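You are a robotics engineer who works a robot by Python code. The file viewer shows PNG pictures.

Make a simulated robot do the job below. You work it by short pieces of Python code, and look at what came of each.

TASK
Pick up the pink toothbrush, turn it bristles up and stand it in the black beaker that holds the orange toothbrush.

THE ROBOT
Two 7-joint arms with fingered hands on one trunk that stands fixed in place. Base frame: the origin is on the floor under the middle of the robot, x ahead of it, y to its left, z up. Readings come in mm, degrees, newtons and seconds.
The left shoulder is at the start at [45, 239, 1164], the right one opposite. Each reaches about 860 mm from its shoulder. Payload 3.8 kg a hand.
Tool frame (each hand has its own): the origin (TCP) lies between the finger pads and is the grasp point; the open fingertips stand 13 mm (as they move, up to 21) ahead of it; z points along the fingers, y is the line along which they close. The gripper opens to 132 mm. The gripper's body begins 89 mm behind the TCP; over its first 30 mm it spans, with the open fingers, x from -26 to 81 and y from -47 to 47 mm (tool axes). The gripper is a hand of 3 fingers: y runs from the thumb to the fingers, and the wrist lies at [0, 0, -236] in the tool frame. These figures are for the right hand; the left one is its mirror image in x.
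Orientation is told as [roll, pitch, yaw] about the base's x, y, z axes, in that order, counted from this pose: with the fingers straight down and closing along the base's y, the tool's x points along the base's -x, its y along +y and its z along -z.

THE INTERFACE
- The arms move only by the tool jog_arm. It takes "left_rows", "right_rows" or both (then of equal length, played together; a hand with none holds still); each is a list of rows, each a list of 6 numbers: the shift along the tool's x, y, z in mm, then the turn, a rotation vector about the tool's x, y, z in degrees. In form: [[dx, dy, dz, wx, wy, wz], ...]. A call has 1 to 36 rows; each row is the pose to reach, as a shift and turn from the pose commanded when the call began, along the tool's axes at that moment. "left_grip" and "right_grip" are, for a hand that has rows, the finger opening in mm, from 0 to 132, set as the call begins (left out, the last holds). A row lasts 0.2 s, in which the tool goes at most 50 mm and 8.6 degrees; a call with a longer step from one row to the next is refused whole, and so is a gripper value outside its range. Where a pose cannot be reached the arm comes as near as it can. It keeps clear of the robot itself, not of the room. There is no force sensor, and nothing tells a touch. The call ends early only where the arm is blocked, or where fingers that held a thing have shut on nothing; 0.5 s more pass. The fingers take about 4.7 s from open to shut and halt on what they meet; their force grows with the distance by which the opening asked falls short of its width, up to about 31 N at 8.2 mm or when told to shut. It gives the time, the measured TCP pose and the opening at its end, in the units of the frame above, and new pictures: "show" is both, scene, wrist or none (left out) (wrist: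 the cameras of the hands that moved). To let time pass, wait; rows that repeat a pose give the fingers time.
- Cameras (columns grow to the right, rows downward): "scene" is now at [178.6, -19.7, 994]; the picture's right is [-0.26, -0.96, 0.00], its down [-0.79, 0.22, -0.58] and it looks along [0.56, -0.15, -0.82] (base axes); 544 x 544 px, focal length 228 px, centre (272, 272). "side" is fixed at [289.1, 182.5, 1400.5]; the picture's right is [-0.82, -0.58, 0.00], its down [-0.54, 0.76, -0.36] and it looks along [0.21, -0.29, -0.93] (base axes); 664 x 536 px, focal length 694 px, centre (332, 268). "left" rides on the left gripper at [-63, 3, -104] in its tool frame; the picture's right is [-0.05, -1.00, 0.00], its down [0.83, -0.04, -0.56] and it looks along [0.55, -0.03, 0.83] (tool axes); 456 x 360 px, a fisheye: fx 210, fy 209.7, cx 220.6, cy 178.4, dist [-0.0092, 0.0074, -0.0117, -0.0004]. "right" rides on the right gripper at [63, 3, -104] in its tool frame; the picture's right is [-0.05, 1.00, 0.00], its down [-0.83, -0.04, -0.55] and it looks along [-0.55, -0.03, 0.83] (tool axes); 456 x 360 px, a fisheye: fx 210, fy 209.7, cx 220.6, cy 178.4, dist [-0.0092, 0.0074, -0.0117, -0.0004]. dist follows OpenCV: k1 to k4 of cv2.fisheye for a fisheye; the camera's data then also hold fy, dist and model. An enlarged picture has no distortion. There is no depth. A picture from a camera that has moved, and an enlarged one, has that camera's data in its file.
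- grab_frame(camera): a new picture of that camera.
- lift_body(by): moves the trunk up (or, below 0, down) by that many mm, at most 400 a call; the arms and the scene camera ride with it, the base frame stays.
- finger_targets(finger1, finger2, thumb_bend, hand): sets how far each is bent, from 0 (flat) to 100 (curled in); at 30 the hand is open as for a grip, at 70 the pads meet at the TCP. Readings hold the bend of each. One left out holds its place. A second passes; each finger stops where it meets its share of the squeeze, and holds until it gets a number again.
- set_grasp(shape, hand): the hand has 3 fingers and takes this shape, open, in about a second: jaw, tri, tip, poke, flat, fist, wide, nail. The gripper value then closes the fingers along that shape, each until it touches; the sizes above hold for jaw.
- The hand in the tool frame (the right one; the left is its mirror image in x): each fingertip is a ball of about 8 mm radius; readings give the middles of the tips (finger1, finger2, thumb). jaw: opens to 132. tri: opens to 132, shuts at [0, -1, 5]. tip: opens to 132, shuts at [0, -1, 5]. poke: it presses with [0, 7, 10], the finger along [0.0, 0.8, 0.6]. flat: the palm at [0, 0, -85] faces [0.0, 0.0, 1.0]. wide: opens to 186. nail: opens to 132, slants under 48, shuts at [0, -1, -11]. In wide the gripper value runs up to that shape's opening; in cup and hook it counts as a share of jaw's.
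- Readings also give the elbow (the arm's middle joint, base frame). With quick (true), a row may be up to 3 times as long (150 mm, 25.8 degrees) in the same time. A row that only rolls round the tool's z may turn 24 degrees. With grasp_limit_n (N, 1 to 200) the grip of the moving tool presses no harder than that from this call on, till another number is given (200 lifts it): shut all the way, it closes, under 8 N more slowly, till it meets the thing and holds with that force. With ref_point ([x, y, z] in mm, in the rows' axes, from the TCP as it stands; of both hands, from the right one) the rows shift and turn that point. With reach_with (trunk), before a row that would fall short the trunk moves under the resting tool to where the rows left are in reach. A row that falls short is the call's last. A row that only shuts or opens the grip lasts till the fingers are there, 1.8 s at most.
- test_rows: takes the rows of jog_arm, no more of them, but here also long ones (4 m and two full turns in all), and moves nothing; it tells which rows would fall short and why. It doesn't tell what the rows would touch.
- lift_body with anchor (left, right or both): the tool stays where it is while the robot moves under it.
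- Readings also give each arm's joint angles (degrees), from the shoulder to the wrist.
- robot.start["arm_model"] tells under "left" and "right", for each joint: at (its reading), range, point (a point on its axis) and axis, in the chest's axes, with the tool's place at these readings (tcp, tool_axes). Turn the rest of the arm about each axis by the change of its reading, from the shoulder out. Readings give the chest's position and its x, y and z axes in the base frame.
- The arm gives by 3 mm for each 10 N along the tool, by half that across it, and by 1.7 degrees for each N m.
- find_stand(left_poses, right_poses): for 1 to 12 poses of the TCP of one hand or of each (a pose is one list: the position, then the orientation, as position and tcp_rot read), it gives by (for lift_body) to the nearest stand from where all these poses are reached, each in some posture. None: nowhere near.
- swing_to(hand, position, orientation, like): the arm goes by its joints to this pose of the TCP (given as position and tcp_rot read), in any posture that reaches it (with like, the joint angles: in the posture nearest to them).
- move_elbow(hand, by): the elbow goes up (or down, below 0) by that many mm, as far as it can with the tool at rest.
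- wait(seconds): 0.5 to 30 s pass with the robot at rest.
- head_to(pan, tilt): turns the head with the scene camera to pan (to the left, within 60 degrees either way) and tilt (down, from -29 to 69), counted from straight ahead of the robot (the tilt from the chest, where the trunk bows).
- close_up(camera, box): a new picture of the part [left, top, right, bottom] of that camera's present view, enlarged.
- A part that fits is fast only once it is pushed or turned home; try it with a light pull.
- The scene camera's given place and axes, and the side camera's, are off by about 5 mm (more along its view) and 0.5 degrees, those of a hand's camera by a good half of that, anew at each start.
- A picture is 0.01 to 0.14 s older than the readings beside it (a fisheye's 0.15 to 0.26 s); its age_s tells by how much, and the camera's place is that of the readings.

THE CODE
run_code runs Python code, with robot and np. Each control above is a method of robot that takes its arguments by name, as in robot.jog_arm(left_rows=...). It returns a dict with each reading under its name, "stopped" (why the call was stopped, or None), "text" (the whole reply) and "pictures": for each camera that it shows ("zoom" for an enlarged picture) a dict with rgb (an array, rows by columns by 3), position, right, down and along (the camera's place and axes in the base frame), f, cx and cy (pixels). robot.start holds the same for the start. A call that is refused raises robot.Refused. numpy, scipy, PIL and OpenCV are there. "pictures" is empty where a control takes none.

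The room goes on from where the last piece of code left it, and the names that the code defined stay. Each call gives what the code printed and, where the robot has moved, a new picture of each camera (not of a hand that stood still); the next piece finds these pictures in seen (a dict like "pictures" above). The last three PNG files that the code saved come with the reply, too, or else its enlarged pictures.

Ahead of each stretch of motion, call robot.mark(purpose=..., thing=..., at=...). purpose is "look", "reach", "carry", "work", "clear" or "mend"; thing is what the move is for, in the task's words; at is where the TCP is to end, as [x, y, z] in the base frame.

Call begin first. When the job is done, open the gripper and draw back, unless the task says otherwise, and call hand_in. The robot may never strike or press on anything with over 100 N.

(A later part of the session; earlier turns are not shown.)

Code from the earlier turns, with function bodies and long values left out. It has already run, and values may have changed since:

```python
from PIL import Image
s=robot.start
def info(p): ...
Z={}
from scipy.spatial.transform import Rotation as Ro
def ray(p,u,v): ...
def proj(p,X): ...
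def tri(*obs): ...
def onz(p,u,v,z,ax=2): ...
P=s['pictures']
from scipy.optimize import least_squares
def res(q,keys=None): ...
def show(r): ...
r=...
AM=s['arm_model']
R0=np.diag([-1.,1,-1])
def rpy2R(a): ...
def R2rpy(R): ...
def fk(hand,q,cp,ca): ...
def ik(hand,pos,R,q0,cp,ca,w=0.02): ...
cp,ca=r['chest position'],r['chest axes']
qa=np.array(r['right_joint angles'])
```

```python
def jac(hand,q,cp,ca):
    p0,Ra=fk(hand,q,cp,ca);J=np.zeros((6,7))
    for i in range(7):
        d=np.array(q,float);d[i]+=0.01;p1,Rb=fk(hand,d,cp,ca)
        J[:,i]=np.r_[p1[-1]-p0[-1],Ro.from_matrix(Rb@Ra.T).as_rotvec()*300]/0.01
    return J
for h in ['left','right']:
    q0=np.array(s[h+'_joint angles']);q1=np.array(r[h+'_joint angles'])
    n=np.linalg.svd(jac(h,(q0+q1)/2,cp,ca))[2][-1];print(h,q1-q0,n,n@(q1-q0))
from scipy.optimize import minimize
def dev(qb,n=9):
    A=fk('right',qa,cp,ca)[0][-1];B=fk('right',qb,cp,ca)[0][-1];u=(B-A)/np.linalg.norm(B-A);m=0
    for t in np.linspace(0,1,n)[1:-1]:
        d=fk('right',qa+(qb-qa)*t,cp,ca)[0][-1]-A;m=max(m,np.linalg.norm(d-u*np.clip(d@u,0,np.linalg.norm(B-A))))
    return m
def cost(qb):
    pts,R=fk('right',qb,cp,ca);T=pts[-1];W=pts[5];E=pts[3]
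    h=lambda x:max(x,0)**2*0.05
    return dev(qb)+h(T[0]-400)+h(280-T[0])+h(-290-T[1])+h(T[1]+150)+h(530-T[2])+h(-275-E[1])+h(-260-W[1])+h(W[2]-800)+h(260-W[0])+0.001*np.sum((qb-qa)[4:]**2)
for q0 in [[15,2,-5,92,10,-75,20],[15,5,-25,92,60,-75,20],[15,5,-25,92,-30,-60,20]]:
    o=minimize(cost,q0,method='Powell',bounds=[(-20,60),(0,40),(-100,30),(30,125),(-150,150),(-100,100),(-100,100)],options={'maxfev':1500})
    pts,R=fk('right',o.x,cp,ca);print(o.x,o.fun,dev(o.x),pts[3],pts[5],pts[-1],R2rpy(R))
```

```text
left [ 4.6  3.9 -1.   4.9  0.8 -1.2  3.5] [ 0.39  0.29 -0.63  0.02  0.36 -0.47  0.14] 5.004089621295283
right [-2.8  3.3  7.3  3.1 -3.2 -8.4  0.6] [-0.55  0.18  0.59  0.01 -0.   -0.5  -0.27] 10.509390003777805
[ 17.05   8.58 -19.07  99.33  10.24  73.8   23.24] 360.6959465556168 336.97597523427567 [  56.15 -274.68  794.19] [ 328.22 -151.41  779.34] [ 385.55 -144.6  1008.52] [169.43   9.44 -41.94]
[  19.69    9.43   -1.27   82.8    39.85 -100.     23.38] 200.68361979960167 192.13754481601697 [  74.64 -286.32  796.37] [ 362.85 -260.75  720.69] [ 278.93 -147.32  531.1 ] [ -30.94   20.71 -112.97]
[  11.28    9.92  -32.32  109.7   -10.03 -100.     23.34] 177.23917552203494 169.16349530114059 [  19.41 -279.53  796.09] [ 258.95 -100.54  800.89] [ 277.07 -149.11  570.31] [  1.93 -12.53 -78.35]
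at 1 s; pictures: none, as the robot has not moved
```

```python
t=robot.test_rows(right_rows=[[0,0,100,0,0,0]]);print({k:v for k,v in t.items() if k!='pictures'})
lo,hi=np.array(AM['right']['range']).T;mid=(lo+hi)/2;half=(hi-lo)/2
def chest(drop):
    b=np.radians(13.7*np.sqrt((drop+29.4)/29.4));x=4.8+2.9*(np.degrees(b)-13.7)
    return [x,0,1161.8-drop],[[np.cos(b),0,-np.sin(b)],[0,1,0],[np.sin(b),0,np.cos(b)]]
def outpush(q,cp,ca):
    n=np.linalg.svd(jac('right',q,cp,ca))[2][-1]
    dy=(fk('right',q+n*.1,cp,ca)[0][3]-fk('right',q,cp,ca)[0][3])[1]/.1
    if dy>0:n=-n
    e=(mid-q)/half
    return np.array([n@(mid-q)/76,n@(e/half)/30e-4,n@(e**3/half)/20e-4])
rng=np.random.default_rng(0);out=[]
for i in range(6000):
    qb=rng.uniform([0,-3,-45,70,-90,-100,-120],[35,12,10,115,150,20,120])
    pts,R=fk('right',qb,cp,ca);T=pts[-1];W=pts[5];E=pts[3]
    if not(270<T[0]<450 and -290<T[1]<-100 and 520<T[2]<680 and E[1]>-280 and W[0]>270):continue
    d=dev(qb,6)
    if d>215:continue
    c2=chest(400);q2,err=ik('right',T-[0,0,363],R,qb+[30,0,0,10,0,0,0],*c2,w=0.3)
    out.append((max(outpush(qb,cp,ca).max(),outpush(q2,*c2).max()),d,qb,T,W,E,outpush(qb,cp,ca),outpush(q2,*c2),q2))
out.sort(key=lambda a:a[0]);print(len(out))
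for o in out[:14]: print(round(o[0],2),round(o[1]),*[x.round() for x in o[2:6]],o[6],o[7],o[8].round())
```

```text
{'stopped': None, 'text': 'every row is in reach\nright fingertips at the last pose, as now bent (base frame): [[261.0, -47.0, 645.0], [285.0, -47.0, 645.0], [273.0, -196.0, 645.0]]', 'every row is in reach': '', 'right fingertips at the last pose, as now bent (base frame)': [[261.0, -47.0, 645.0], [285.0, -47.0, 645.0], [273.0, -196.0, 645.0]]}
11
-0.34 197 [ 32.  10. -41.  86. -29. -97. 120.] [ 438. -176.  595.] [341. -45. 766.] [ 138. -262.  804.] [-0.75 -0.34 -0.61] [-0.95 -0.76 -1.2 ] [  51.   19.  -40.  102.  -35. -104.  121.]
-0.01 198 [ 25.   8. -42.  95. -42. -89.  58.] [ 433. -142.  624.] [291. -33. 779.] [  92. -255.  795.] [-0.37 -0.01 -0.21] [-0.56 -0.46 -0.77] [ 44.  15. -42. 108. -49. -95.  60.]
0.23 205 [ 25.   9. -32.  92. -13. -88.  86.] [ 398. -146.  552.] [335. -83. 771.] [ 100. -267.  797.] [-0.49  0.23  0.16] [-0.66 -0.1  -0.26] [ 43.  16. -30. 108. -19. -93.  90.]
0.4 210 [ 17.   8. -28. 110. -26. -99.  53.] [ 373. -194.  627.] [ 300. -102.  832.] [  53. -266.  793.] [-0.25  0.4  -0.02] [-0.43  0.01 -0.55] [  35.   14.  -27.  124.  -33. -102.   56.]
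0.5 208 [ 24.   5. -27.  93.  -7. -90.  82.] [ 379. -111.  552.] [341. -80. 783.] [  93. -248.  795.] [-0.38  0.5   0.48] [-0.54  0.21  0.08] [ 42.  12. -26. 109. -12. -93.  85.]
0.71 181 [ 29.   8. -42.  94. -29. -86. -60.] [ 446. -102.  612.] [311. -29. 791.] [ 116. -256.  799.] [0.35 0.71 0.11] [ 0.14  0.24 -0.42] [ 48.  16. -42. 108. -37. -93. -58.]
0.98 196 [ 22.   9. -12.  87.  29. -95. 102.] [ 312. -118.  529.] [ 371. -188.  747.] [  89. -275.  796.] [-0.22  0.95  0.96] [-0.25  0.98  0.85] [ 38.  14.  -8. 104.  27. -96. 105.]
1.23 212 [ 21.   6. -33.  89. -20. -89. -95.] [ 358. -156.  528.] [308. -72. 743.] [  76. -253.  794.] [0.73 1.23 0.56] [0.61 0.95 0.14] [ 39.  13. -31. 103. -25. -93. -91.]
1.69 201 [ 13.   9. -17. 111.   6. -91. -37.] [ 340. -148.  586.] [ 306. -165.  820.] [  31. -280.  795.] [0.7  1.69 0.93] [0.65 1.55 0.66] [ 29.  13. -15. 125.   1. -91. -34.]
1.96 204 [ 12.   7. -13. 100.  19. -87. -49.] [ 302. -128.  533.] [ 310. -190.  761.] [  25. -274.  795.] [0.81 1.92 1.21] [0.86 1.96 1.06] [ 28.  11.  -9. 114.  16. -85. -47.]
2.66 212 [ 13.   7.   4. 109.  41. -94. -67.] [ 350. -135.  631.] [ 333. -270.  824.] [  36. -279.  795.] [1.05 2.42 1.84] [1.21 2.66 1.92] [ 29.   9.  10. 124.  41. -94. -67.]
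at 1 s; pictures: scene, side
```

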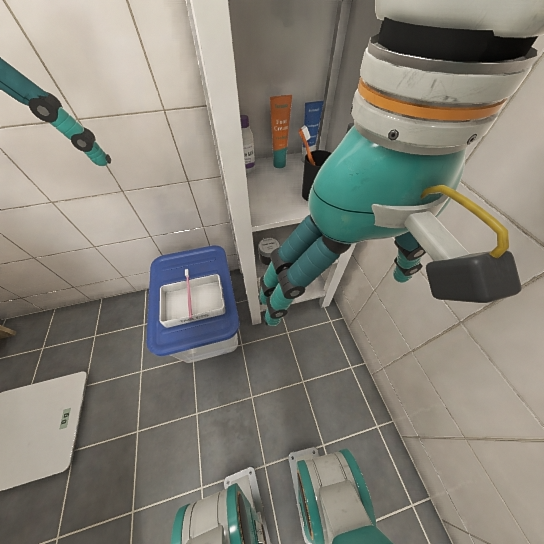

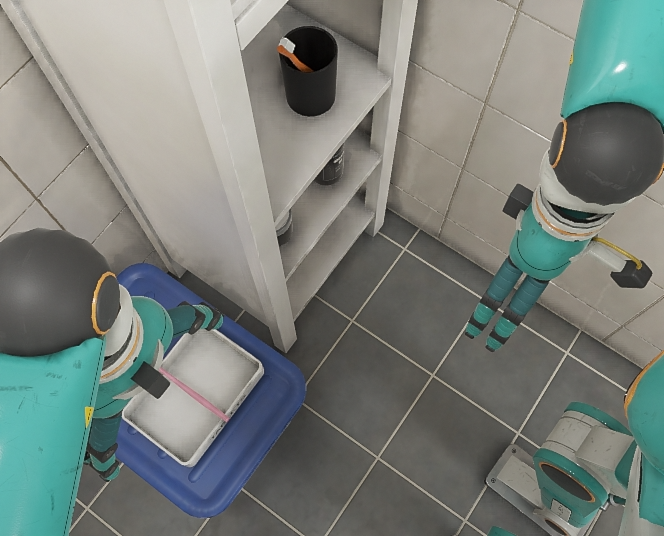

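```python
def handpts(hand,T,R,gap=132):
    sx=1 if hand=='right' else -1;g=gap/2+8
    L=np.array([[12,g,5],[-12,g,5],[0,-g,5],[0,g,-40],[0,-g,-40],[0,0,-100],[sx*75,0,-110],[0,0,-170],[0,0,-236]])
    return T+L@R.T
Lp,LR=fk('left',r['left_joint angles'],cp,ca);LH=handpts('left',Lp[-1],LR)
for qb in [[22,9,-40,97,-32,-98,55],[20,9,-38,100,-30,-99,55]]:
    qb=np.array(qb,float);print(qb,dev(qb,21),outpush(qb,cp,ca))
    for t in np.linspace(0,1,11):
        pts,R=fk('right',qa+(qb-qa)*t,cp,ca);H=handpts('right',pts[-1],R)
        up=pts[1]+(pts[2]-pts[1])/np.linalg.norm(pts[2]-pts[1])*322
        print(round(t,1),pts[3].round(),up.round(),pts[5].round(),pts[-1].round(),R2rpy(R).round(),'maxx',H[:,0].max().round(),'miny',H[:,1].min().round(),'dl',np.linalg.norm(H[:,None]-LH[None],axis=2).min().round())
```

```text
[ 22.   9. -40.  97. -32. -98.  55.] 194.18369624196333 [-0.35  0.07 -0.27]
0.0 [ 361. -377. 1119.] [ 349. -397. 1137.] [ 278. -122.  987.] [ 275. -122.  750.] [0. 1. 0.] maxx 287.0 miny -196.0 dl 252.0
0.1 [ 361. -367. 1074.] [ 351. -389. 1091.] [ 279. -100.  968.] [299. -78. 734.] [ 5. -5. -2.] maxx 314.0 miny -155.0 dl 209.0
0.2 [ 353. -357. 1029.] [ 345. -381. 1043.] [279. -78. 951.] [323. -35. 723.] [ 12. -10.  -7.] maxx 342.0 miny -115.0 dl 169.0
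0.3 [ 338. -347.  984.] [ 330. -373.  997.] [280. -58. 937.] [348.  -0. 718.] [ 18. -13. -15.] maxx 374.0 miny -79.0 dl 132.0
0.4 [ 316. -338.  942.] [ 308. -364.  952.] [281. -41. 922.] [374.  23. 715.] [ 24. -15. -26.] maxx 408.0 miny -52.0 dl 99.0
0.5 [ 287. -328.  903.] [ 279. -355.  911.] [285. -29. 908.] [400.  30. 710.] [ 30. -15. -38.] maxx 443.0 miny -37.0 dl 78.0
0.6 [ 252. -317.  869.] [ 243. -345.  874.] [290. -21. 891.] [422.  19. 699.] [ 33. -15. -51.] maxx 474.0 miny -34.0 dl 69.0
0.7 [ 213. -306.  841.] [ 201. -333.  844.] [295. -20. 870.] [436.  -9. 681.] [ 34. -15. -66.] maxx 495.0 miny -46.0 dl 99.0
0.8 [ 170. -294.  818.] [ 156. -319.  821.] [297. -24. 844.] [436. -53. 655.] [ 34. -15. -80.] maxx 500.0 miny -75.0 dl 155.0
0.9 [ 125. -280.  803.] [ 108. -304.  805.] [295. -34. 813.] [ 416. -108.  624.] [ 32. -19. -95.] maxx 483.0 miny -117.0 dl 197.0
1.0 [  79. -265.  794.] [  59. -286.  797.] [286. -49. 777.] [ 374. -167.  592.] [  31.  -24. -109.] maxx 445.0 miny -186.0 dl 247.0
[ 20.   9. -38. 100. -30. -99.  55.] 194.32468722276872 [-0.33  0.13 -0.24]
0.0 [ 361. -377. 1119.] [ 349. -397. 1137.] [ 278. -122.  987.] [ 275. -122.  750.] [0. 1. 0.] maxx 287.0 miny -196.0 dl 252.0
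0.1 [ 361. -367. 1074.] [ 350. -389. 1090.] [ 277. -100.  969.] [296. -78. 734.] [ 6. -4. -2.] maxx 311.0 miny -155.0 dl 211.0
0.2 [ 352. -358. 1027.] [ 344. -382. 1042.] [276. -78. 953.] [318. -35. 724.] [12. -9. -7.] maxx 337.0 miny -114.0 dl 173.0
0.3 [ 336. -348.  982.] [ 328. -374.  994.] [276. -59. 939.] [340.   1. 720.] [ 18. -12. -15.] maxx 366.0 miny -78.0 dl 136.0
0.4 [ 313. -339.  939.] [ 305. -366.  949.] [277. -42. 926.] [365.  25. 717.] [ 25. -13. -25.] maxx 399.0 miny -50.0 dl 104.0
0.5 [ 283. -329.  900.] [ 274. -357.  907.] [280. -31. 913.] [390.  32. 713.] [ 30. -13. -38.] maxx 434.0 miny -35.0 dl 80.0
0.6 [ 247. -319.  866.] [ 237. -346.  871.] [285. -24. 897.] [412.  21. 703.] [ 33. -13. -52.] maxx 466.0 miny -32.0 dl 72.0
0.7 [ 206. -308.  837.] [ 194. -335.  841.] [291. -24. 877.] [426.  -9. 684.] [ 33. -12. -66.] maxx 487.0 miny -44.0 dl 100.0
0.8 [ 162. -296.  816.] [ 147. -321.  818.] [294. -30. 852.] [426. -54. 657.] [ 32. -13. -81.] maxx 491.0 miny -73.0 dl 158.0
0.9 [ 116. -282.  801.] [  97. -305.  804.] [292. -42. 821.] [ 405. -110.  625.] [ 30. -16. -96.] maxx 473.0 miny -120.0 dl 198.0
1.0 [  68. -267.  794.] [  47. -287.  797.] [283. -59. 785.] [ 361. -172.  593.] [  28.  -22. -110.] maxx 432.0 miny -195.0 dl 255.0
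at 1 s; pictures: none, as the robot has not moved
```

```python
qb=np.array([26,10,-39,93,-28,-100,55.]);print(dev(qb,21),outpush(qb,cp,ca))
pts,R=fk('right',qb,cp,ca);print(pts,R2rpy(R))
assert dev(qb,21)<197
robot.mark(purpose='mend',thing='idle right arm, away from the wall',at=pts[-1].round().tolist())
r=robot.swing_to(hand='right',position=pts[-1].tolist(),orientation=R2rpy(R).tolist(),like=qb.tolist());show(r)
```

```text
196.308228950167 [-0.35  0.06 -0.25]
[[  43.52 -173.8  1117.51]
 [  52.58 -242.24 1116.25]
 [  61.65 -256.13 1020.98]
 [ 103.44 -267.53  797.54]
 [ 172.83 -201.63  769.59]
 [ 312.3   -54.97  772.29]
 [ 330.03  -84.3   729.27]
 [ 388.69 -181.01  587.54]] [  28.75  -26.92 -109.24]
stopped None
time 4.6
left_position [476.3, 177.5, 814.9]
left_tcp_rot [0.2, 1.0, 0.0]
left_finger_gap 131.9
left_fingertips [[-12.5, 74.2, 5.4], [11.8, 74.1, 4.9], [0.2, -74.1, 4.6]]
left_joint angles [73.9, 54.2, -50.4, 105.3, -105.9, 97.4, -28.2]
left_elbow [314.7, 420.2, 1024.4]
right_position [388.5, -181.7, 588.0]
right_tcp_rot [28.7, -26.9, -109.4]
right_joint angles [25.2, 8.7, -37.2, 93.7, -29.9, -99.6, 53.0]
right_elbow [99.0, -260.6, 791.3]
trunk travel left (down, up) [-420.0, 62.0]
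chest position [25.3, -0.1, 1122.4]
chest axes [[0.934, 0.0, -0.3572], [0.0, 1.0, 0.0], [0.3572, 0.0, 0.934]]
at 5 s; pictures: scene, right, side
```

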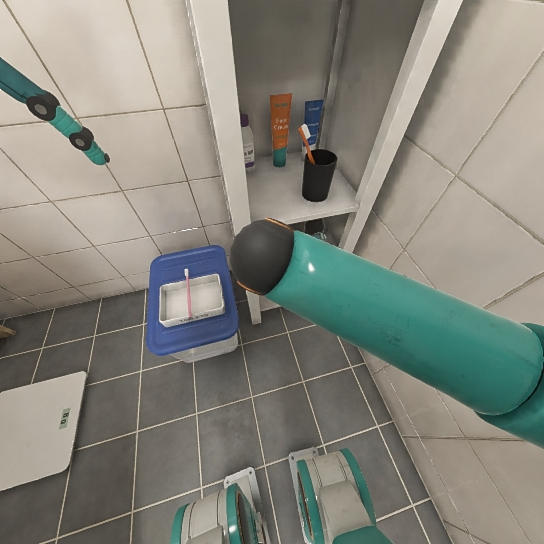

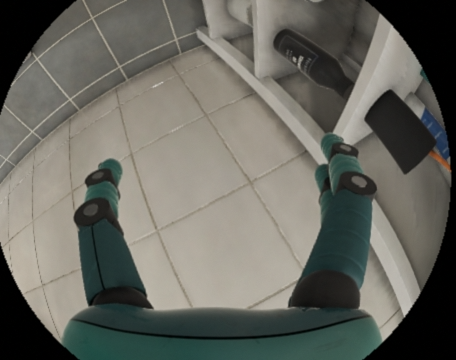

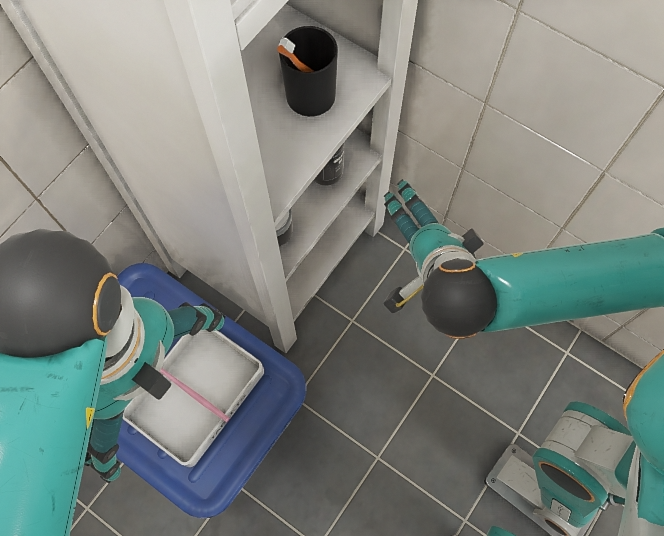

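```python
Z['sc_bk3']=robot.close_up(camera='scene',box=[273,115,363,205])['pictures']['zoom']
Z['sc_sh3']=robot.close_up(camera='scene',box=[190,0,470,280])['pictures']['zoom']
print(robot.find_stand(left_poses=[[632,144,286,0,0,0],[640,-272,690,0,-70,-25],[640,-272,810,0,-90,-25]])['text'])
robot.mark(purpose='reach',thing='pink toothbrush',at=[632,144,286])
r=robot.lift_body(by=-100);show(r)
Z['sc_bk4']=None
```

```text
by: -400.0
stopped None
time 6.4
left_position [477.8, 175.4, 715.6]
left_tcp_rot [0.1, 1.1, 0.0]
left_finger_gap 131.9
left_fingertips [[-12.5, 74.2, 5.4], [11.8, 74.1, 4.9], [0.2, -74.1, 4.6]]
left_joint angles [81.8, 59.5, -48.6, 112.1, -104.7, 98.3, -24.0]
left_elbow [334.5, 434.0, 922.6]
right_position [388.4, -180.6, 488.0]
right_tcp_rot [28.5, -26.9, -109.2]
right_joint angles [22.6, -6.6, -20.0, 98.4, -49.7, -88.0, 36.9]
right_elbow [46.8, -184.2, 691.9]
trunk travel left (down, up) [-320.0, 162.0]
chest position [51.5, -0.4, 1020.3]
chest axes [[0.8548, 0.0001, -0.519], [0.0, 1.0, 0.0001], [0.519, -0.0001, 0.8548]]
at 6 s; pictures: scene, right, left, side, 037_zoom.png, 038_zoom.png
```

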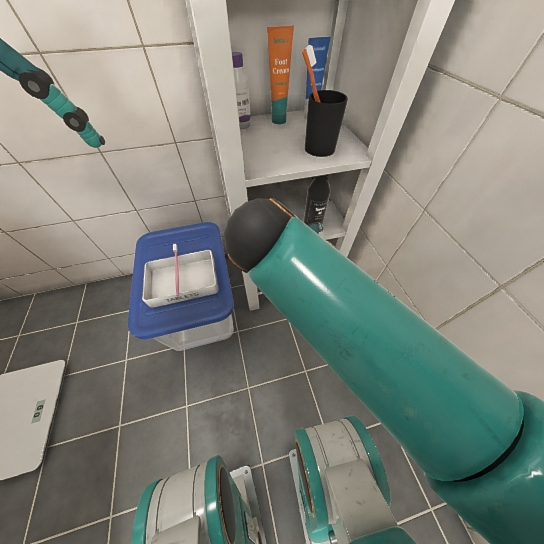

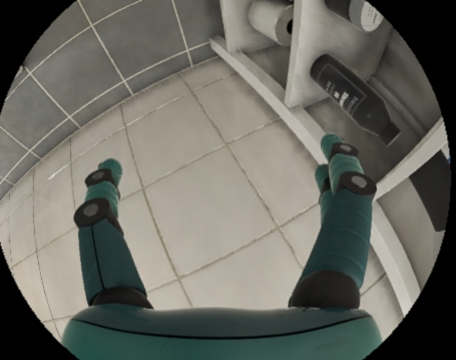

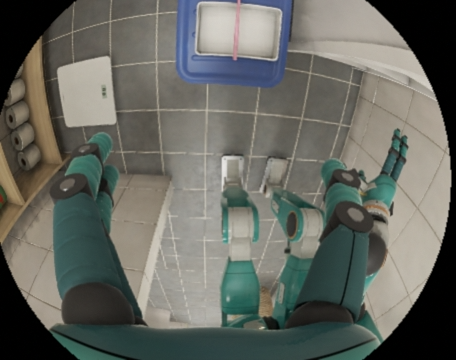

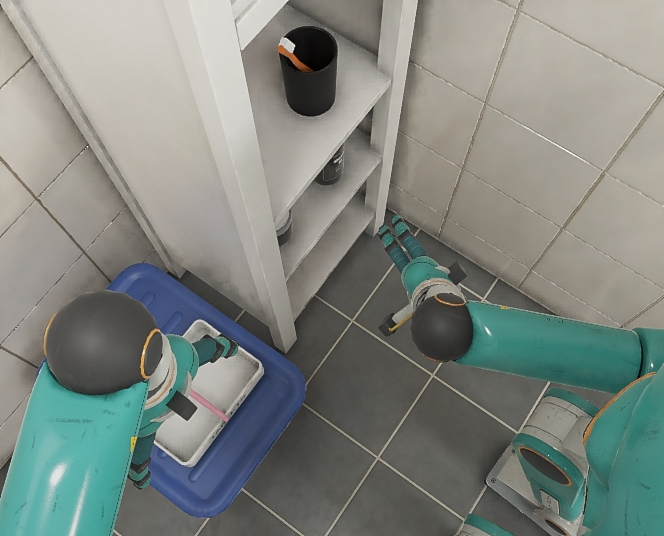

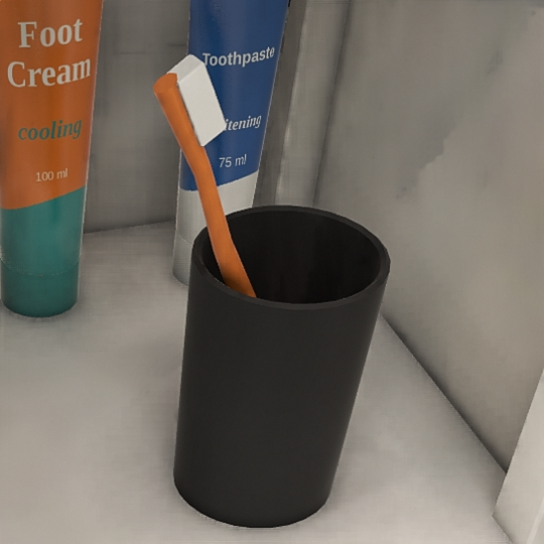

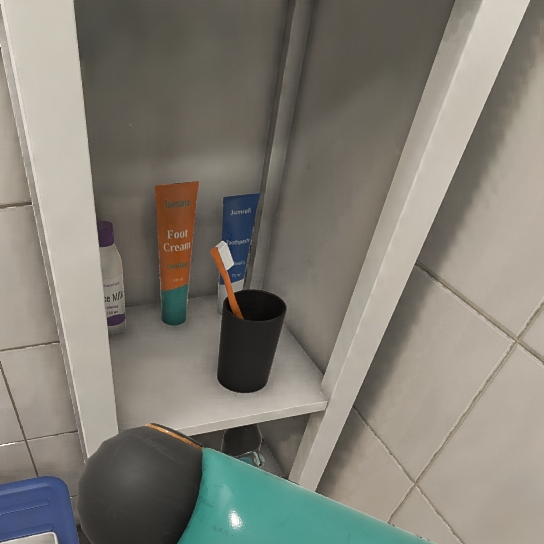

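```python
S2=dict(seen)
print(info(seen['scene']))
Z['sc_bk4']=robot.close_up(camera='scene',box=[262,40,382,160])['pictures']['zoom']
Z['sc_tb4']=robot.close_up(camera='scene',box=[135,230,225,320])['pictures']['zoom']
Z['l_legs']=robot.close_up(camera='left',box=[200,150,400,340])['pictures']['zoom']
print('knee inner ring',tri((seen['scene'],305,490),(seen['side'],548,465),(seen['left'],294,223)))
print('start knee inner ring',tri((P['scene'],304,510),(P['side'],569,483),(P['left'],277,207)))
print('knee outer front',tri((seen['scene'],352,418),(seen['side'],560,390)))
print(fk('right',r['right_joint angles'],r['chest position'],r['chest axes'])[0])
```

```text
{'position': array([159.8, -19.8, 831.7]), 'right': array([-0.26, -0.96, -0.  ]), 'down': array([-0.79,  0.22, -0.58]), 'along': array([ 0.56, -0.15, -0.82]), 'f': 227.8, 'cx': 272.0, 'cy': 272.0, 'age_s': 0.072, 'rgb': (544, 544, 3)}
knee inner ring (array([ 92.98, -59.39, 398.64]), array([14.8 ,  5.08,  9.91]))
start knee inner ring (array([ 60.53, -50.65, 417.31]), array([7.73, 5.65, 2.5 ]))
knee outer front (array([ 151.54, -113.16,  535.87]), array([5.64, 5.64]))
[[  68.6  -174.3  1009.9 ]
 [  76.07 -242.88 1007.13]
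 [  58.63 -229.69  912.93]
 [  44.29 -185.99  690.03]
 [ 129.2  -140.16  664.96]
 [ 312.82  -55.4   673.28]
 [ 330.33  -84.65  630.11]
 [ 388.23 -181.12  487.92]]
at 6 s; pictures: 042_zoom.png, 043_zoom.png, 044_zoom.png
```

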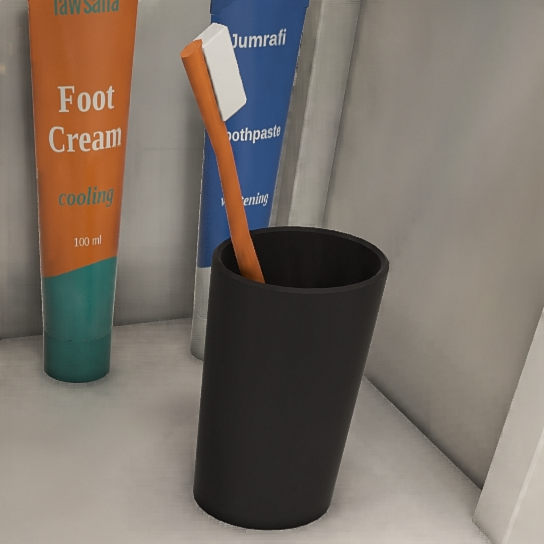

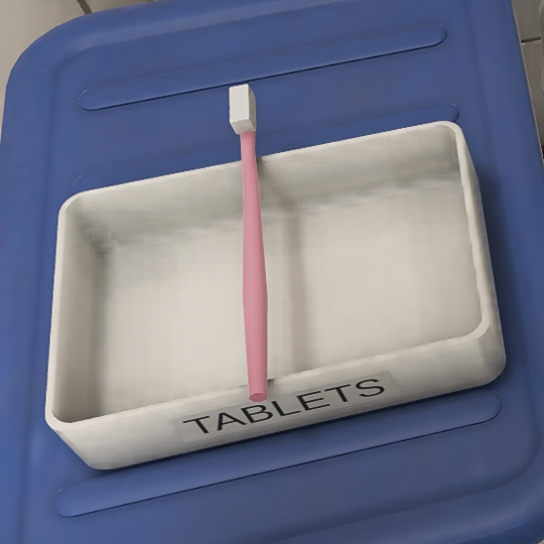

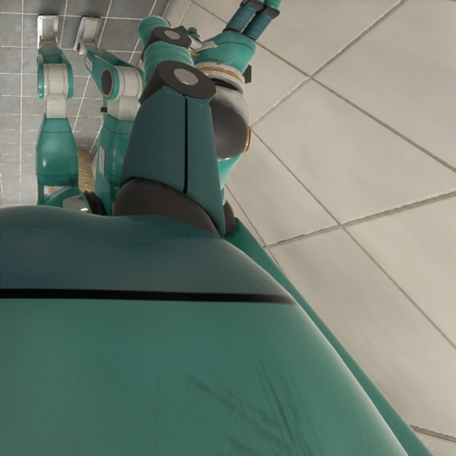

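```python
cp,ca=r['chest position'],r['chest axes']
data=[('left',[69.1,50.1,-49.6,100,-106.9,98.4,-31.9]),('left',[73.9,54.2,-50.4,105.3,-105.9,97.4,-28.2]),('left',r['left_joint angles']),
('right',[103.7,48.9,-114.2,135,66.1,-57.4,22.7]),('right',[26,10,-39,93,-28,-100,55.]),('right',r['right_joint angles'])]
for h,q in data:
    q=np.array(q,float);n=np.linalg.svd(jac(h,q,cp,ca))[2][-1];n*=np.sign(n[2]);e=(mid-q)/half
    print(h,n,'mid',(n@(mid-q)).round(1),'zero',(n@(-q)).round(1),'midn',(n@e).round(2),'cub',(n@e**3).round(2))
qr=np.array(r['right_joint angles']);Rr=rpy2R(r['right_tcp_rot']);Tr=np.array(r['right_position'])
def sim(h,q,poses,chests,bias,g):
    q=np.array(q,float);o=[]
    for (T,R),c in zip(poses,chests):
        n=np.linalg.svd(jac(h,q,*c))[2][-1]
        q=q+g*n*(n@bias(q));q,err=ik(h,T,R,q,*c,w=0.2)
        o.append((q.copy(),fk(h,q,*c)[0],err))
    return o
def interp(T0,Ra,T1,Rb,ts):
    w=Ro.from_matrix(Rb@Ra.T).as_rotvec()
    return [(np.array(T0)+(np.array(T1)-T0)*t,Ro.from_rotvec(w*t).as_matrix()@Ra) for t in ts]
B={'zero':lambda q:-q,'mid':lambda q:mid-q,'cub':lambda q:100*((mid-q)/half)**3}
for qb in [[35,3,0,95,-60,-50,30],[35,3,0,95,-80,-30,30],[35,3,0,95,-50,-70,40],[35,3,0,95,-90,10,30]]:
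    pts,R=fk('right',qb,cp,ca);print(qb,pts[[3,5,7]].round().tolist(),R2rpy(R).round(),handpts('right',pts[-1],R).max(0).round(),handpts('right',pts[-1],R).min(0).round())
```

```text
left [-0.38 -0.29  0.62 -0.02 -0.38  0.46 -0.14] mid -56.1 zero -16.8 midn -0.44 cub -0.37
left [-0.41 -0.29  0.63 -0.02 -0.34  0.47 -0.14] mid -46.0 zero -5.5 midn -0.36 cub -0.35
left [-0.43 -0.3   0.64 -0.02 -0.29  0.47 -0.13] mid -36.2 zero 6.1 midn -0.29 cub -0.34
right [-0.53  0.22  0.57  0.01 -0.   -0.52 -0.27] mid 71.8 zero 84.9 midn 0.48 cub 0.24
right [-0.29 -0.38  0.46 -0.02 -0.53  0.25 -0.47] mid 26.6 zero 66.3 midn 0.11 cub 0.09
right [-0.19 -0.5   0.43 -0.01 -0.44  0.44 -0.37] mid -0.6 zero 41.3 midn -0.11 cub -0.08
[35, 3, 0, 95, -60, -50, 30] [[124.0, -237.0, 686.0], [418.0, -187.0, 696.0], [605.0, -314.0, 627.0]] [  70.  -33. -113.] [ 651. -187.  697.] [ 418. -341.  567.]
[35, 3, 0, 95, -80, -30, 30] [[124.0, -237.0, 686.0], [418.0, -187.0, 696.0], [641.0, -266.0, 703.0]] [  93.  -48. -112.] [ 665. -183.  761.] [ 419. -320.  644.]
[35, 3, 0, 95, -50, -70, 40] [[124.0, -237.0, 686.0], [418.0, -187.0, 696.0], [544.0, -339.0, 566.0]] [  54.  -22. -125.] [ 602. -187.  695.] [ 418. -358.  508.]
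[35, 3, 0, 95, -90, 10, 30] [[124.0, -237.0, 686.0], [418.0, -186.0, 696.0], [639.0, -107.0, 726.0]] [105. -61. -83.] [670. -39. 771.] [ 419. -186.  646.]
at 6 s; pictures: none, as the robot has not moved
```

```python
def chest(drop):
    b=np.radians(np.interp(drop,[0,39,141,400,456],[13.7,20.9,31.3,48,51]));x=np.interp(drop,[0,39,141,400,456],[4.8,25.3,51.5,90,95])
    return [x,0,1161.8-drop],[[np.cos(b),0,-np.sin(b)],[0,1,0],[np.sin(b),0,np.cos(b)]]
W=np.array([325,-255,690.])
for rot in [[20,-10,-109],[10,0,-109],[10,0,-130],[20,0,-130],[10,0,-150],[20,15,-130],[0,0,-130]]:
    R=rpy2R(rot);T=W+236*R[:,2];H=handpts('right',T,R)
    print(rot,T.round(),H.max(0).round(),H.min(0).round())
    poses=interp(Tr,Rr,T,R,np.linspace(0,1,5)[1:])+[(T-[0,0,d],R) for d in [65,130,195,260]]
    ch=[(cp,ca)]*4+[chest(141+d) for d in [65,130,195,260]]
    for b in ['zero','mid']:
        o=sim('right',qr,poses,ch,B[b],0.7)
        print('  ',b,[int(x[1][3][1]) for x in o],o[-1][0].round(),o[-1][1][3].round())
```

```text
[20, -10, -109] [ 389. -318.  472.] [ 461. -219.  690.] [ 311. -349.  442.]
   zero [-131, -119, -136, -173, -195, -203, -206, -208] [ 30.  -5.  16. 117. -17. -78.   9.] [  29. -208.  429.]
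   mid [-208, -230, -256, -290, -309, -319, -325, -327] [ 27.  18.  -1. 117.  -7. -83.  33.] [  35. -328.  438.]
[10, 0, -109] [ 364. -268.  458.] [ 437. -191.  690.] [ 288. -304.  440.]
   zero [-125, -114, -130, -171, -202, -216, -222, -226] [ 29.  -1.  13. 117.  -4. -86.  13.] [  27. -226.  428.]
   mid [-202, -221, -248, -287, -320, -340, -351, -358] [ 28.  24.  -6. 117.   9. -85.  41.] [  45. -358.  446.]
[10, 0, -130] [ 356. -281.  458.] [ 421. -212.  690.] [ 295. -338.  440.]
   zero [-118, -113, -116, -144, -167, -176, -180, -182] [ 32.  -9.  20. 117. -11. -86.  25.] [  35. -183.  431.]
   mid [-193, -203, -217, -240, -261, -275, -284, -289] [ 28.  11.   4. 117.  -0. -89.  47.] [  28. -290.  431.]
[20, 0, -130] [ 387. -307.  468.] [ 449. -225.  690.] [ 323. -362.  438.]
   zero [-123, -114, -119, -147, -165, -171, -174, -175] [ 32. -11.  21. 117. -16. -77.  24.] [  37. -176.  432.]
   mid [-199, -210, -224, -243, -256, -264, -268, -270] [ 28.   7.   7. 117.  -9. -81.  44.] [  26. -271.  429.]
[10, 0, -150] [ 345. -290.  458.] [ 401. -221.  690.] [ 306. -360.  440.]
   zero [-112, -113, -116, -126, -142, -146, -148, -150] [ 34. -15.  26. 117. -18. -86.  38.] [  45. -150.  437.]
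   mid [-186, -186, -190, -199, -209, -216, -220, -223] [ 29.  -2.  13. 117. -10. -90.  53.] [  28. -224.  428.]
[20, 15, -130] [ 424. -263.  476.] [ 482. -204.  690.] [ 325. -322.  447.]
   zero [-122, -113, -120, -152, -177, -185, -188, -190] [ 31.  -8.  19. 117.  -2. -71.  29.] [  33. -190.  431.]
   mid [-197, -208, -222, -245, -265, -275, -280, -282] [ 28.   9.   5. 117.   1. -71.  49.] [  27. -283.  431.]
[0, 0, -130] [ 325. -255.  454.] [ 389. -198.  690.] [ 268. -312.  449.]
   zero [-113, -113, -116, -142, -167, -179, -184, -188] [ 31.  -8.  19. 117.  -6. -96.  26.] [  33. -188.  431.]
   mid [-188, -195, -209, -234, -261, -281, -295, -305] [ 27.  14.   2. 117.   9. -95.  51.] [  30. -306.  433.]
at 6 s; pictures: none, as the robot has not moved
```

```python
def cur(h): return np.array(r[h+'_position'],float),rpy2R(r[h+'_tcp_rot'])
def torows(T0,Ra,poses):
    return [np.r_[Ra.T@(T-T0),Ro.from_matrix(Ra.T@R).as_rotvec(degrees=True)].tolist() for T,R in poses]
def ease(n): 
    t=np.linspace(0,1,n+1)[1:];return t*t*(3-2*t)
def line(h,T,R,n):
    T0,Ra=cur(h);return torows(T0,Ra,interp(T0,Ra,T,R,ease(n)))
lr=line('left',[625,145,690],rpy2R([0,0,0]),9)
rr=line('right',[389,-318,472],rpy2R([20,-10,-109]),9)
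print(robot.test_rows(left_rows=lr,right_rows=rr)['text'])
robot.mark(purpose='reach',thing='pink toothbrush',at=[632,144,286])
r=robot.jog_arm(left_rows=lr,right_rows=rr,left_grip=45);show(r)
```

```text
every row is in reach
left fingertips at the last pose, as now bent (base frame): [[636.0, 220.0, 684.0], [612.0, 220.0, 684.0], [624.0, 71.0, 685.0]]
right fingertips at the last pose, as now bent (base frame): [[462.0, -327.0, 490.0], [454.0, -349.0, 494.0], [323.0, -301.0, 443.0]]
stopped None
time 8.6
left_position [625.3, 146.4, 690.0]
left_tcp_rot [0.0, 0.2, -0.1]
left_finger_gap 41.3
left_fingertips [[-11.3, 26.4, 4.1], [12.2, 26.1, 3.9], [-0.2, -28.5, 3.3]]
left_joint angles [94.6, 41.9, -54.3, 69.3, -109.9, 92.6, -46.0]
left_elbow [389.1, 331.2, 927.1]
right_position [389.1, -318.2, 473.3]
right_tcp_rot [20.4, -10.0, -108.9]
right_joint angles [17.7, 5.8, 3.5, 110.3, -12.1, -80.9, 21.0]
right_elbow [25.2, -269.6, 685.9]
trunk travel left (down, up) [-320.0, 162.0]
chest position [51.5, -0.3, 1020.3]
chest axes [[0.8548, -0.0001, -0.519], [0.0, 1.0, -0.0001], [0.519, 0.0, 0.8548]]
at 9 s; pictures: scene, right, left, side
```

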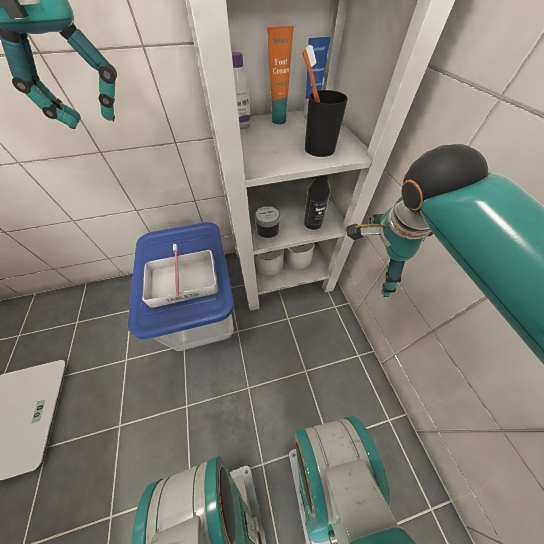

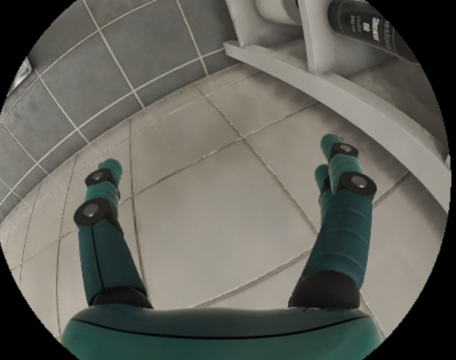

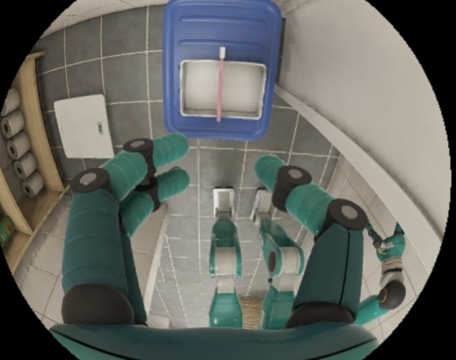

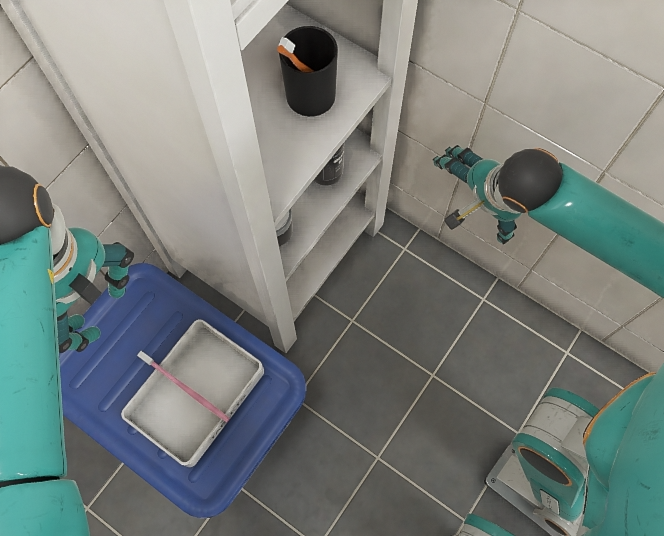

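```python
S3=dict(seen);r3=r
Z['si_tb5']=robot.close_up(camera='side',box=[125,330,240,440])['pictures']['zoom']
Z['l_tb5']=robot.close_up(camera='left',box=[170,35,275,135])['pictures']['zoom']
Z['sc_tips5']=robot.close_up(camera='scene',box=[40,55,135,150])['pictures']['zoom']
Z['si_tips5']=robot.close_up(camera='side',box=[50,250,160,360])['pictures']['zoom']
r=robot.lift_body(by=-140);show(r)
if r['stopped'] is None and -335<r['right_elbow'][1]<-235:
    r=robot.lift_body(by=-120);show(r)
Image.fromarray(Z['si_tb5']['rgb']).save('a.png');Image.fromarray(Z['l_tb5']['rgb']).save('b.png')
Image.fromarray(np.hstack([Z['sc_tips5']['rgb'][:536],Z['si_tips5']['rgb']])).save('c.png')
```

```text
stopped None
time 11.5
left_position [624.2, 146.5, 548.9]
left_tcp_rot [0.0, 0.1, -0.1]
left_finger_gap 45.4
left_fingertips [[-12.0, 29.6, 5.3], [12.5, 30.0, 5.3], [0.3, -31.4, 3.9]]
left_joint angles [102.2, 49.6, -59.5, 79.6, -105.9, 90.4, -39.4]
left_elbow [412.2, 359.1, 791.9]
right_position [388.4, -318.1, 332.6]
right_tcp_rot [20.5, -10.1, -108.9]
right_joint angles [21.3, 0.9, 8.6, 113.9, -14.6, -78.0, 15.9]
right_elbow [26.7, -239.7, 552.8]
trunk travel left (down, up) [-180.0, 302.0]
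chest position [80.2, -1.3, 885.5]
chest axes [[0.7722, 0.0, -0.6354], [0.0, 1.0, 0.0], [0.6354, 0.0, 0.7722]]
stopped None
time 13.5
left_position [624.7, 146.6, 430.5]
left_tcp_rot [0.2, 0.0, 0.0]
left_finger_gap 45.4
left_fingertips [[-12.0, 29.6, 5.3], [12.5, 30.0, 5.3], [0.3, -31.4, 3.9]]
left_joint angles [105.9, 55.4, -56.5, 91.6, -106.3, 93.9, -32.7]
left_elbow [439.8, 382.4, 657.3]
right_position [388.8, -319.3, 211.9]
right_tcp_rot [20.5, -10.0, -108.9]
right_joint angles [22.3, -3.0, 11.6, 121.0, -15.4, -77.0, 11.6]
right_elbow [27.9, -222.2, 433.7]
trunk travel left (down, up) [-60.0, 422.0]
chest position [118.8, 0.0, 755.6]
chest axes [[0.687, 0.0, -0.7267], [0.0, 1.0, 0.0], [0.7267, 0.0, 0.687]]
at 14 s; pictures: scene, right, left, side, a.png, b.png, c.png
```

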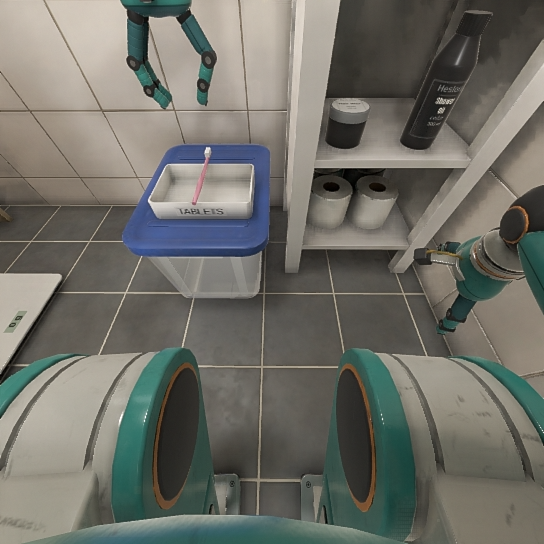

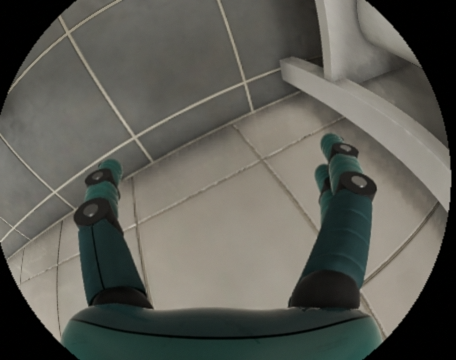

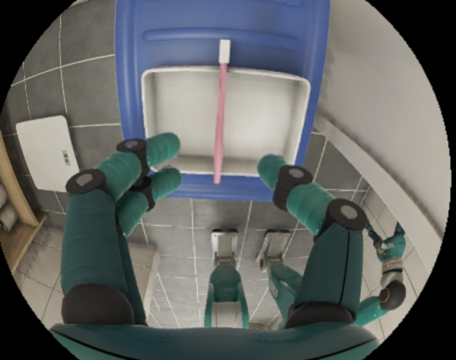

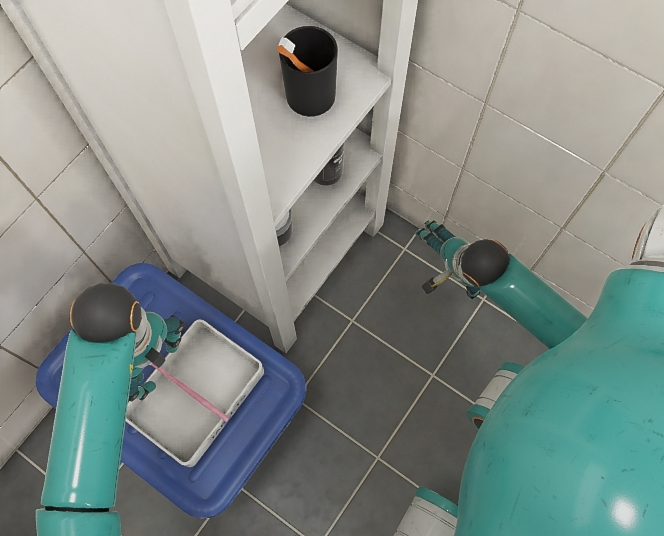

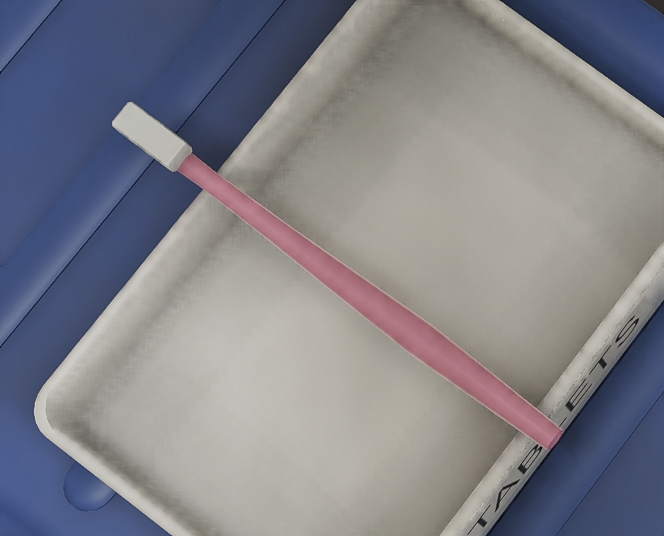

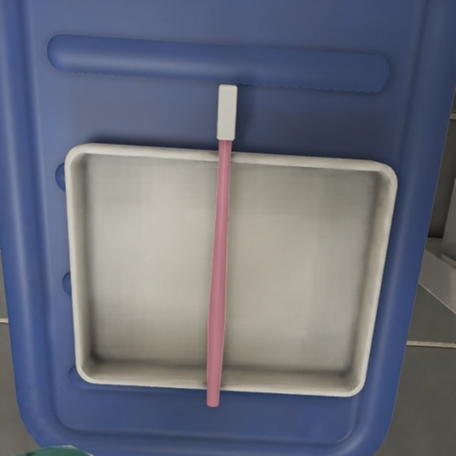

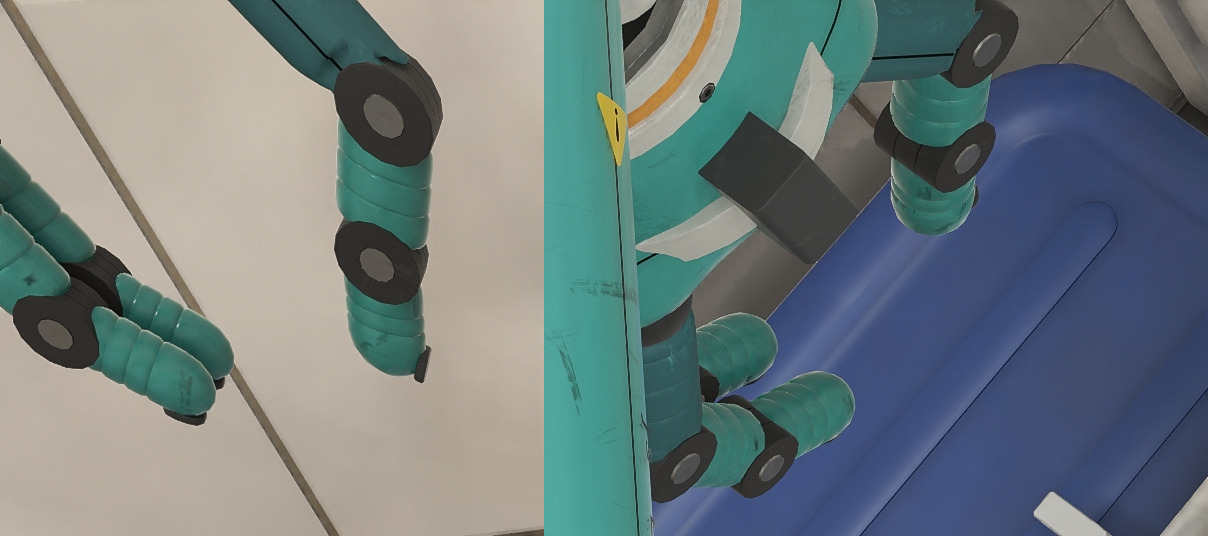

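```python
S4=dict(seen);r4=r
Z['sc_tb6']=robot.close_up(camera='scene',box=[140,115,260,235])['pictures']['zoom']
Z['sc_tips6']=robot.close_up(camera='scene',box=[135,35,225,125])['pictures']['zoom']
Z['l_tb6']=robot.close_up(camera='left',box=[130,25,320,215])['pictures']['zoom']
print(r['head pan, tilt'])
def tips(r,h='left'): return np.array(r[h+'_position'])+np.array(r[h+'_fingertips'])@rpy2R(r[h+'_tcp_rot']).T
for k,rr_ in [('sc_tips5',r3),('si_tips5',r3),('sc_tips6',r4),('l_tb6',r4)]:
    rr_=dict(rr_);rr_['left_fingertips']=r4['left_fingertips']
    print(k,[proj(Z[k],t).round() for t in tips(rr_)])
```

```text
[0.1, 54.8]
sc_tips5 [array([176., 330.]), array([152., 367.]), array([406., 317.])]
si_tips5 [array([161., 371.]), array([243., 436.]), array([388., 186.])]
sc_tips6 [array([201., 355.]), array([176., 388.]), array([410., 367.])]
l_tb6 [array([125., 320.]), array([130., 383.]), array([307., 363.])]
at 14 s; pictures: 055_zoom.png, 056_zoom.png, 057_zoom.png
```

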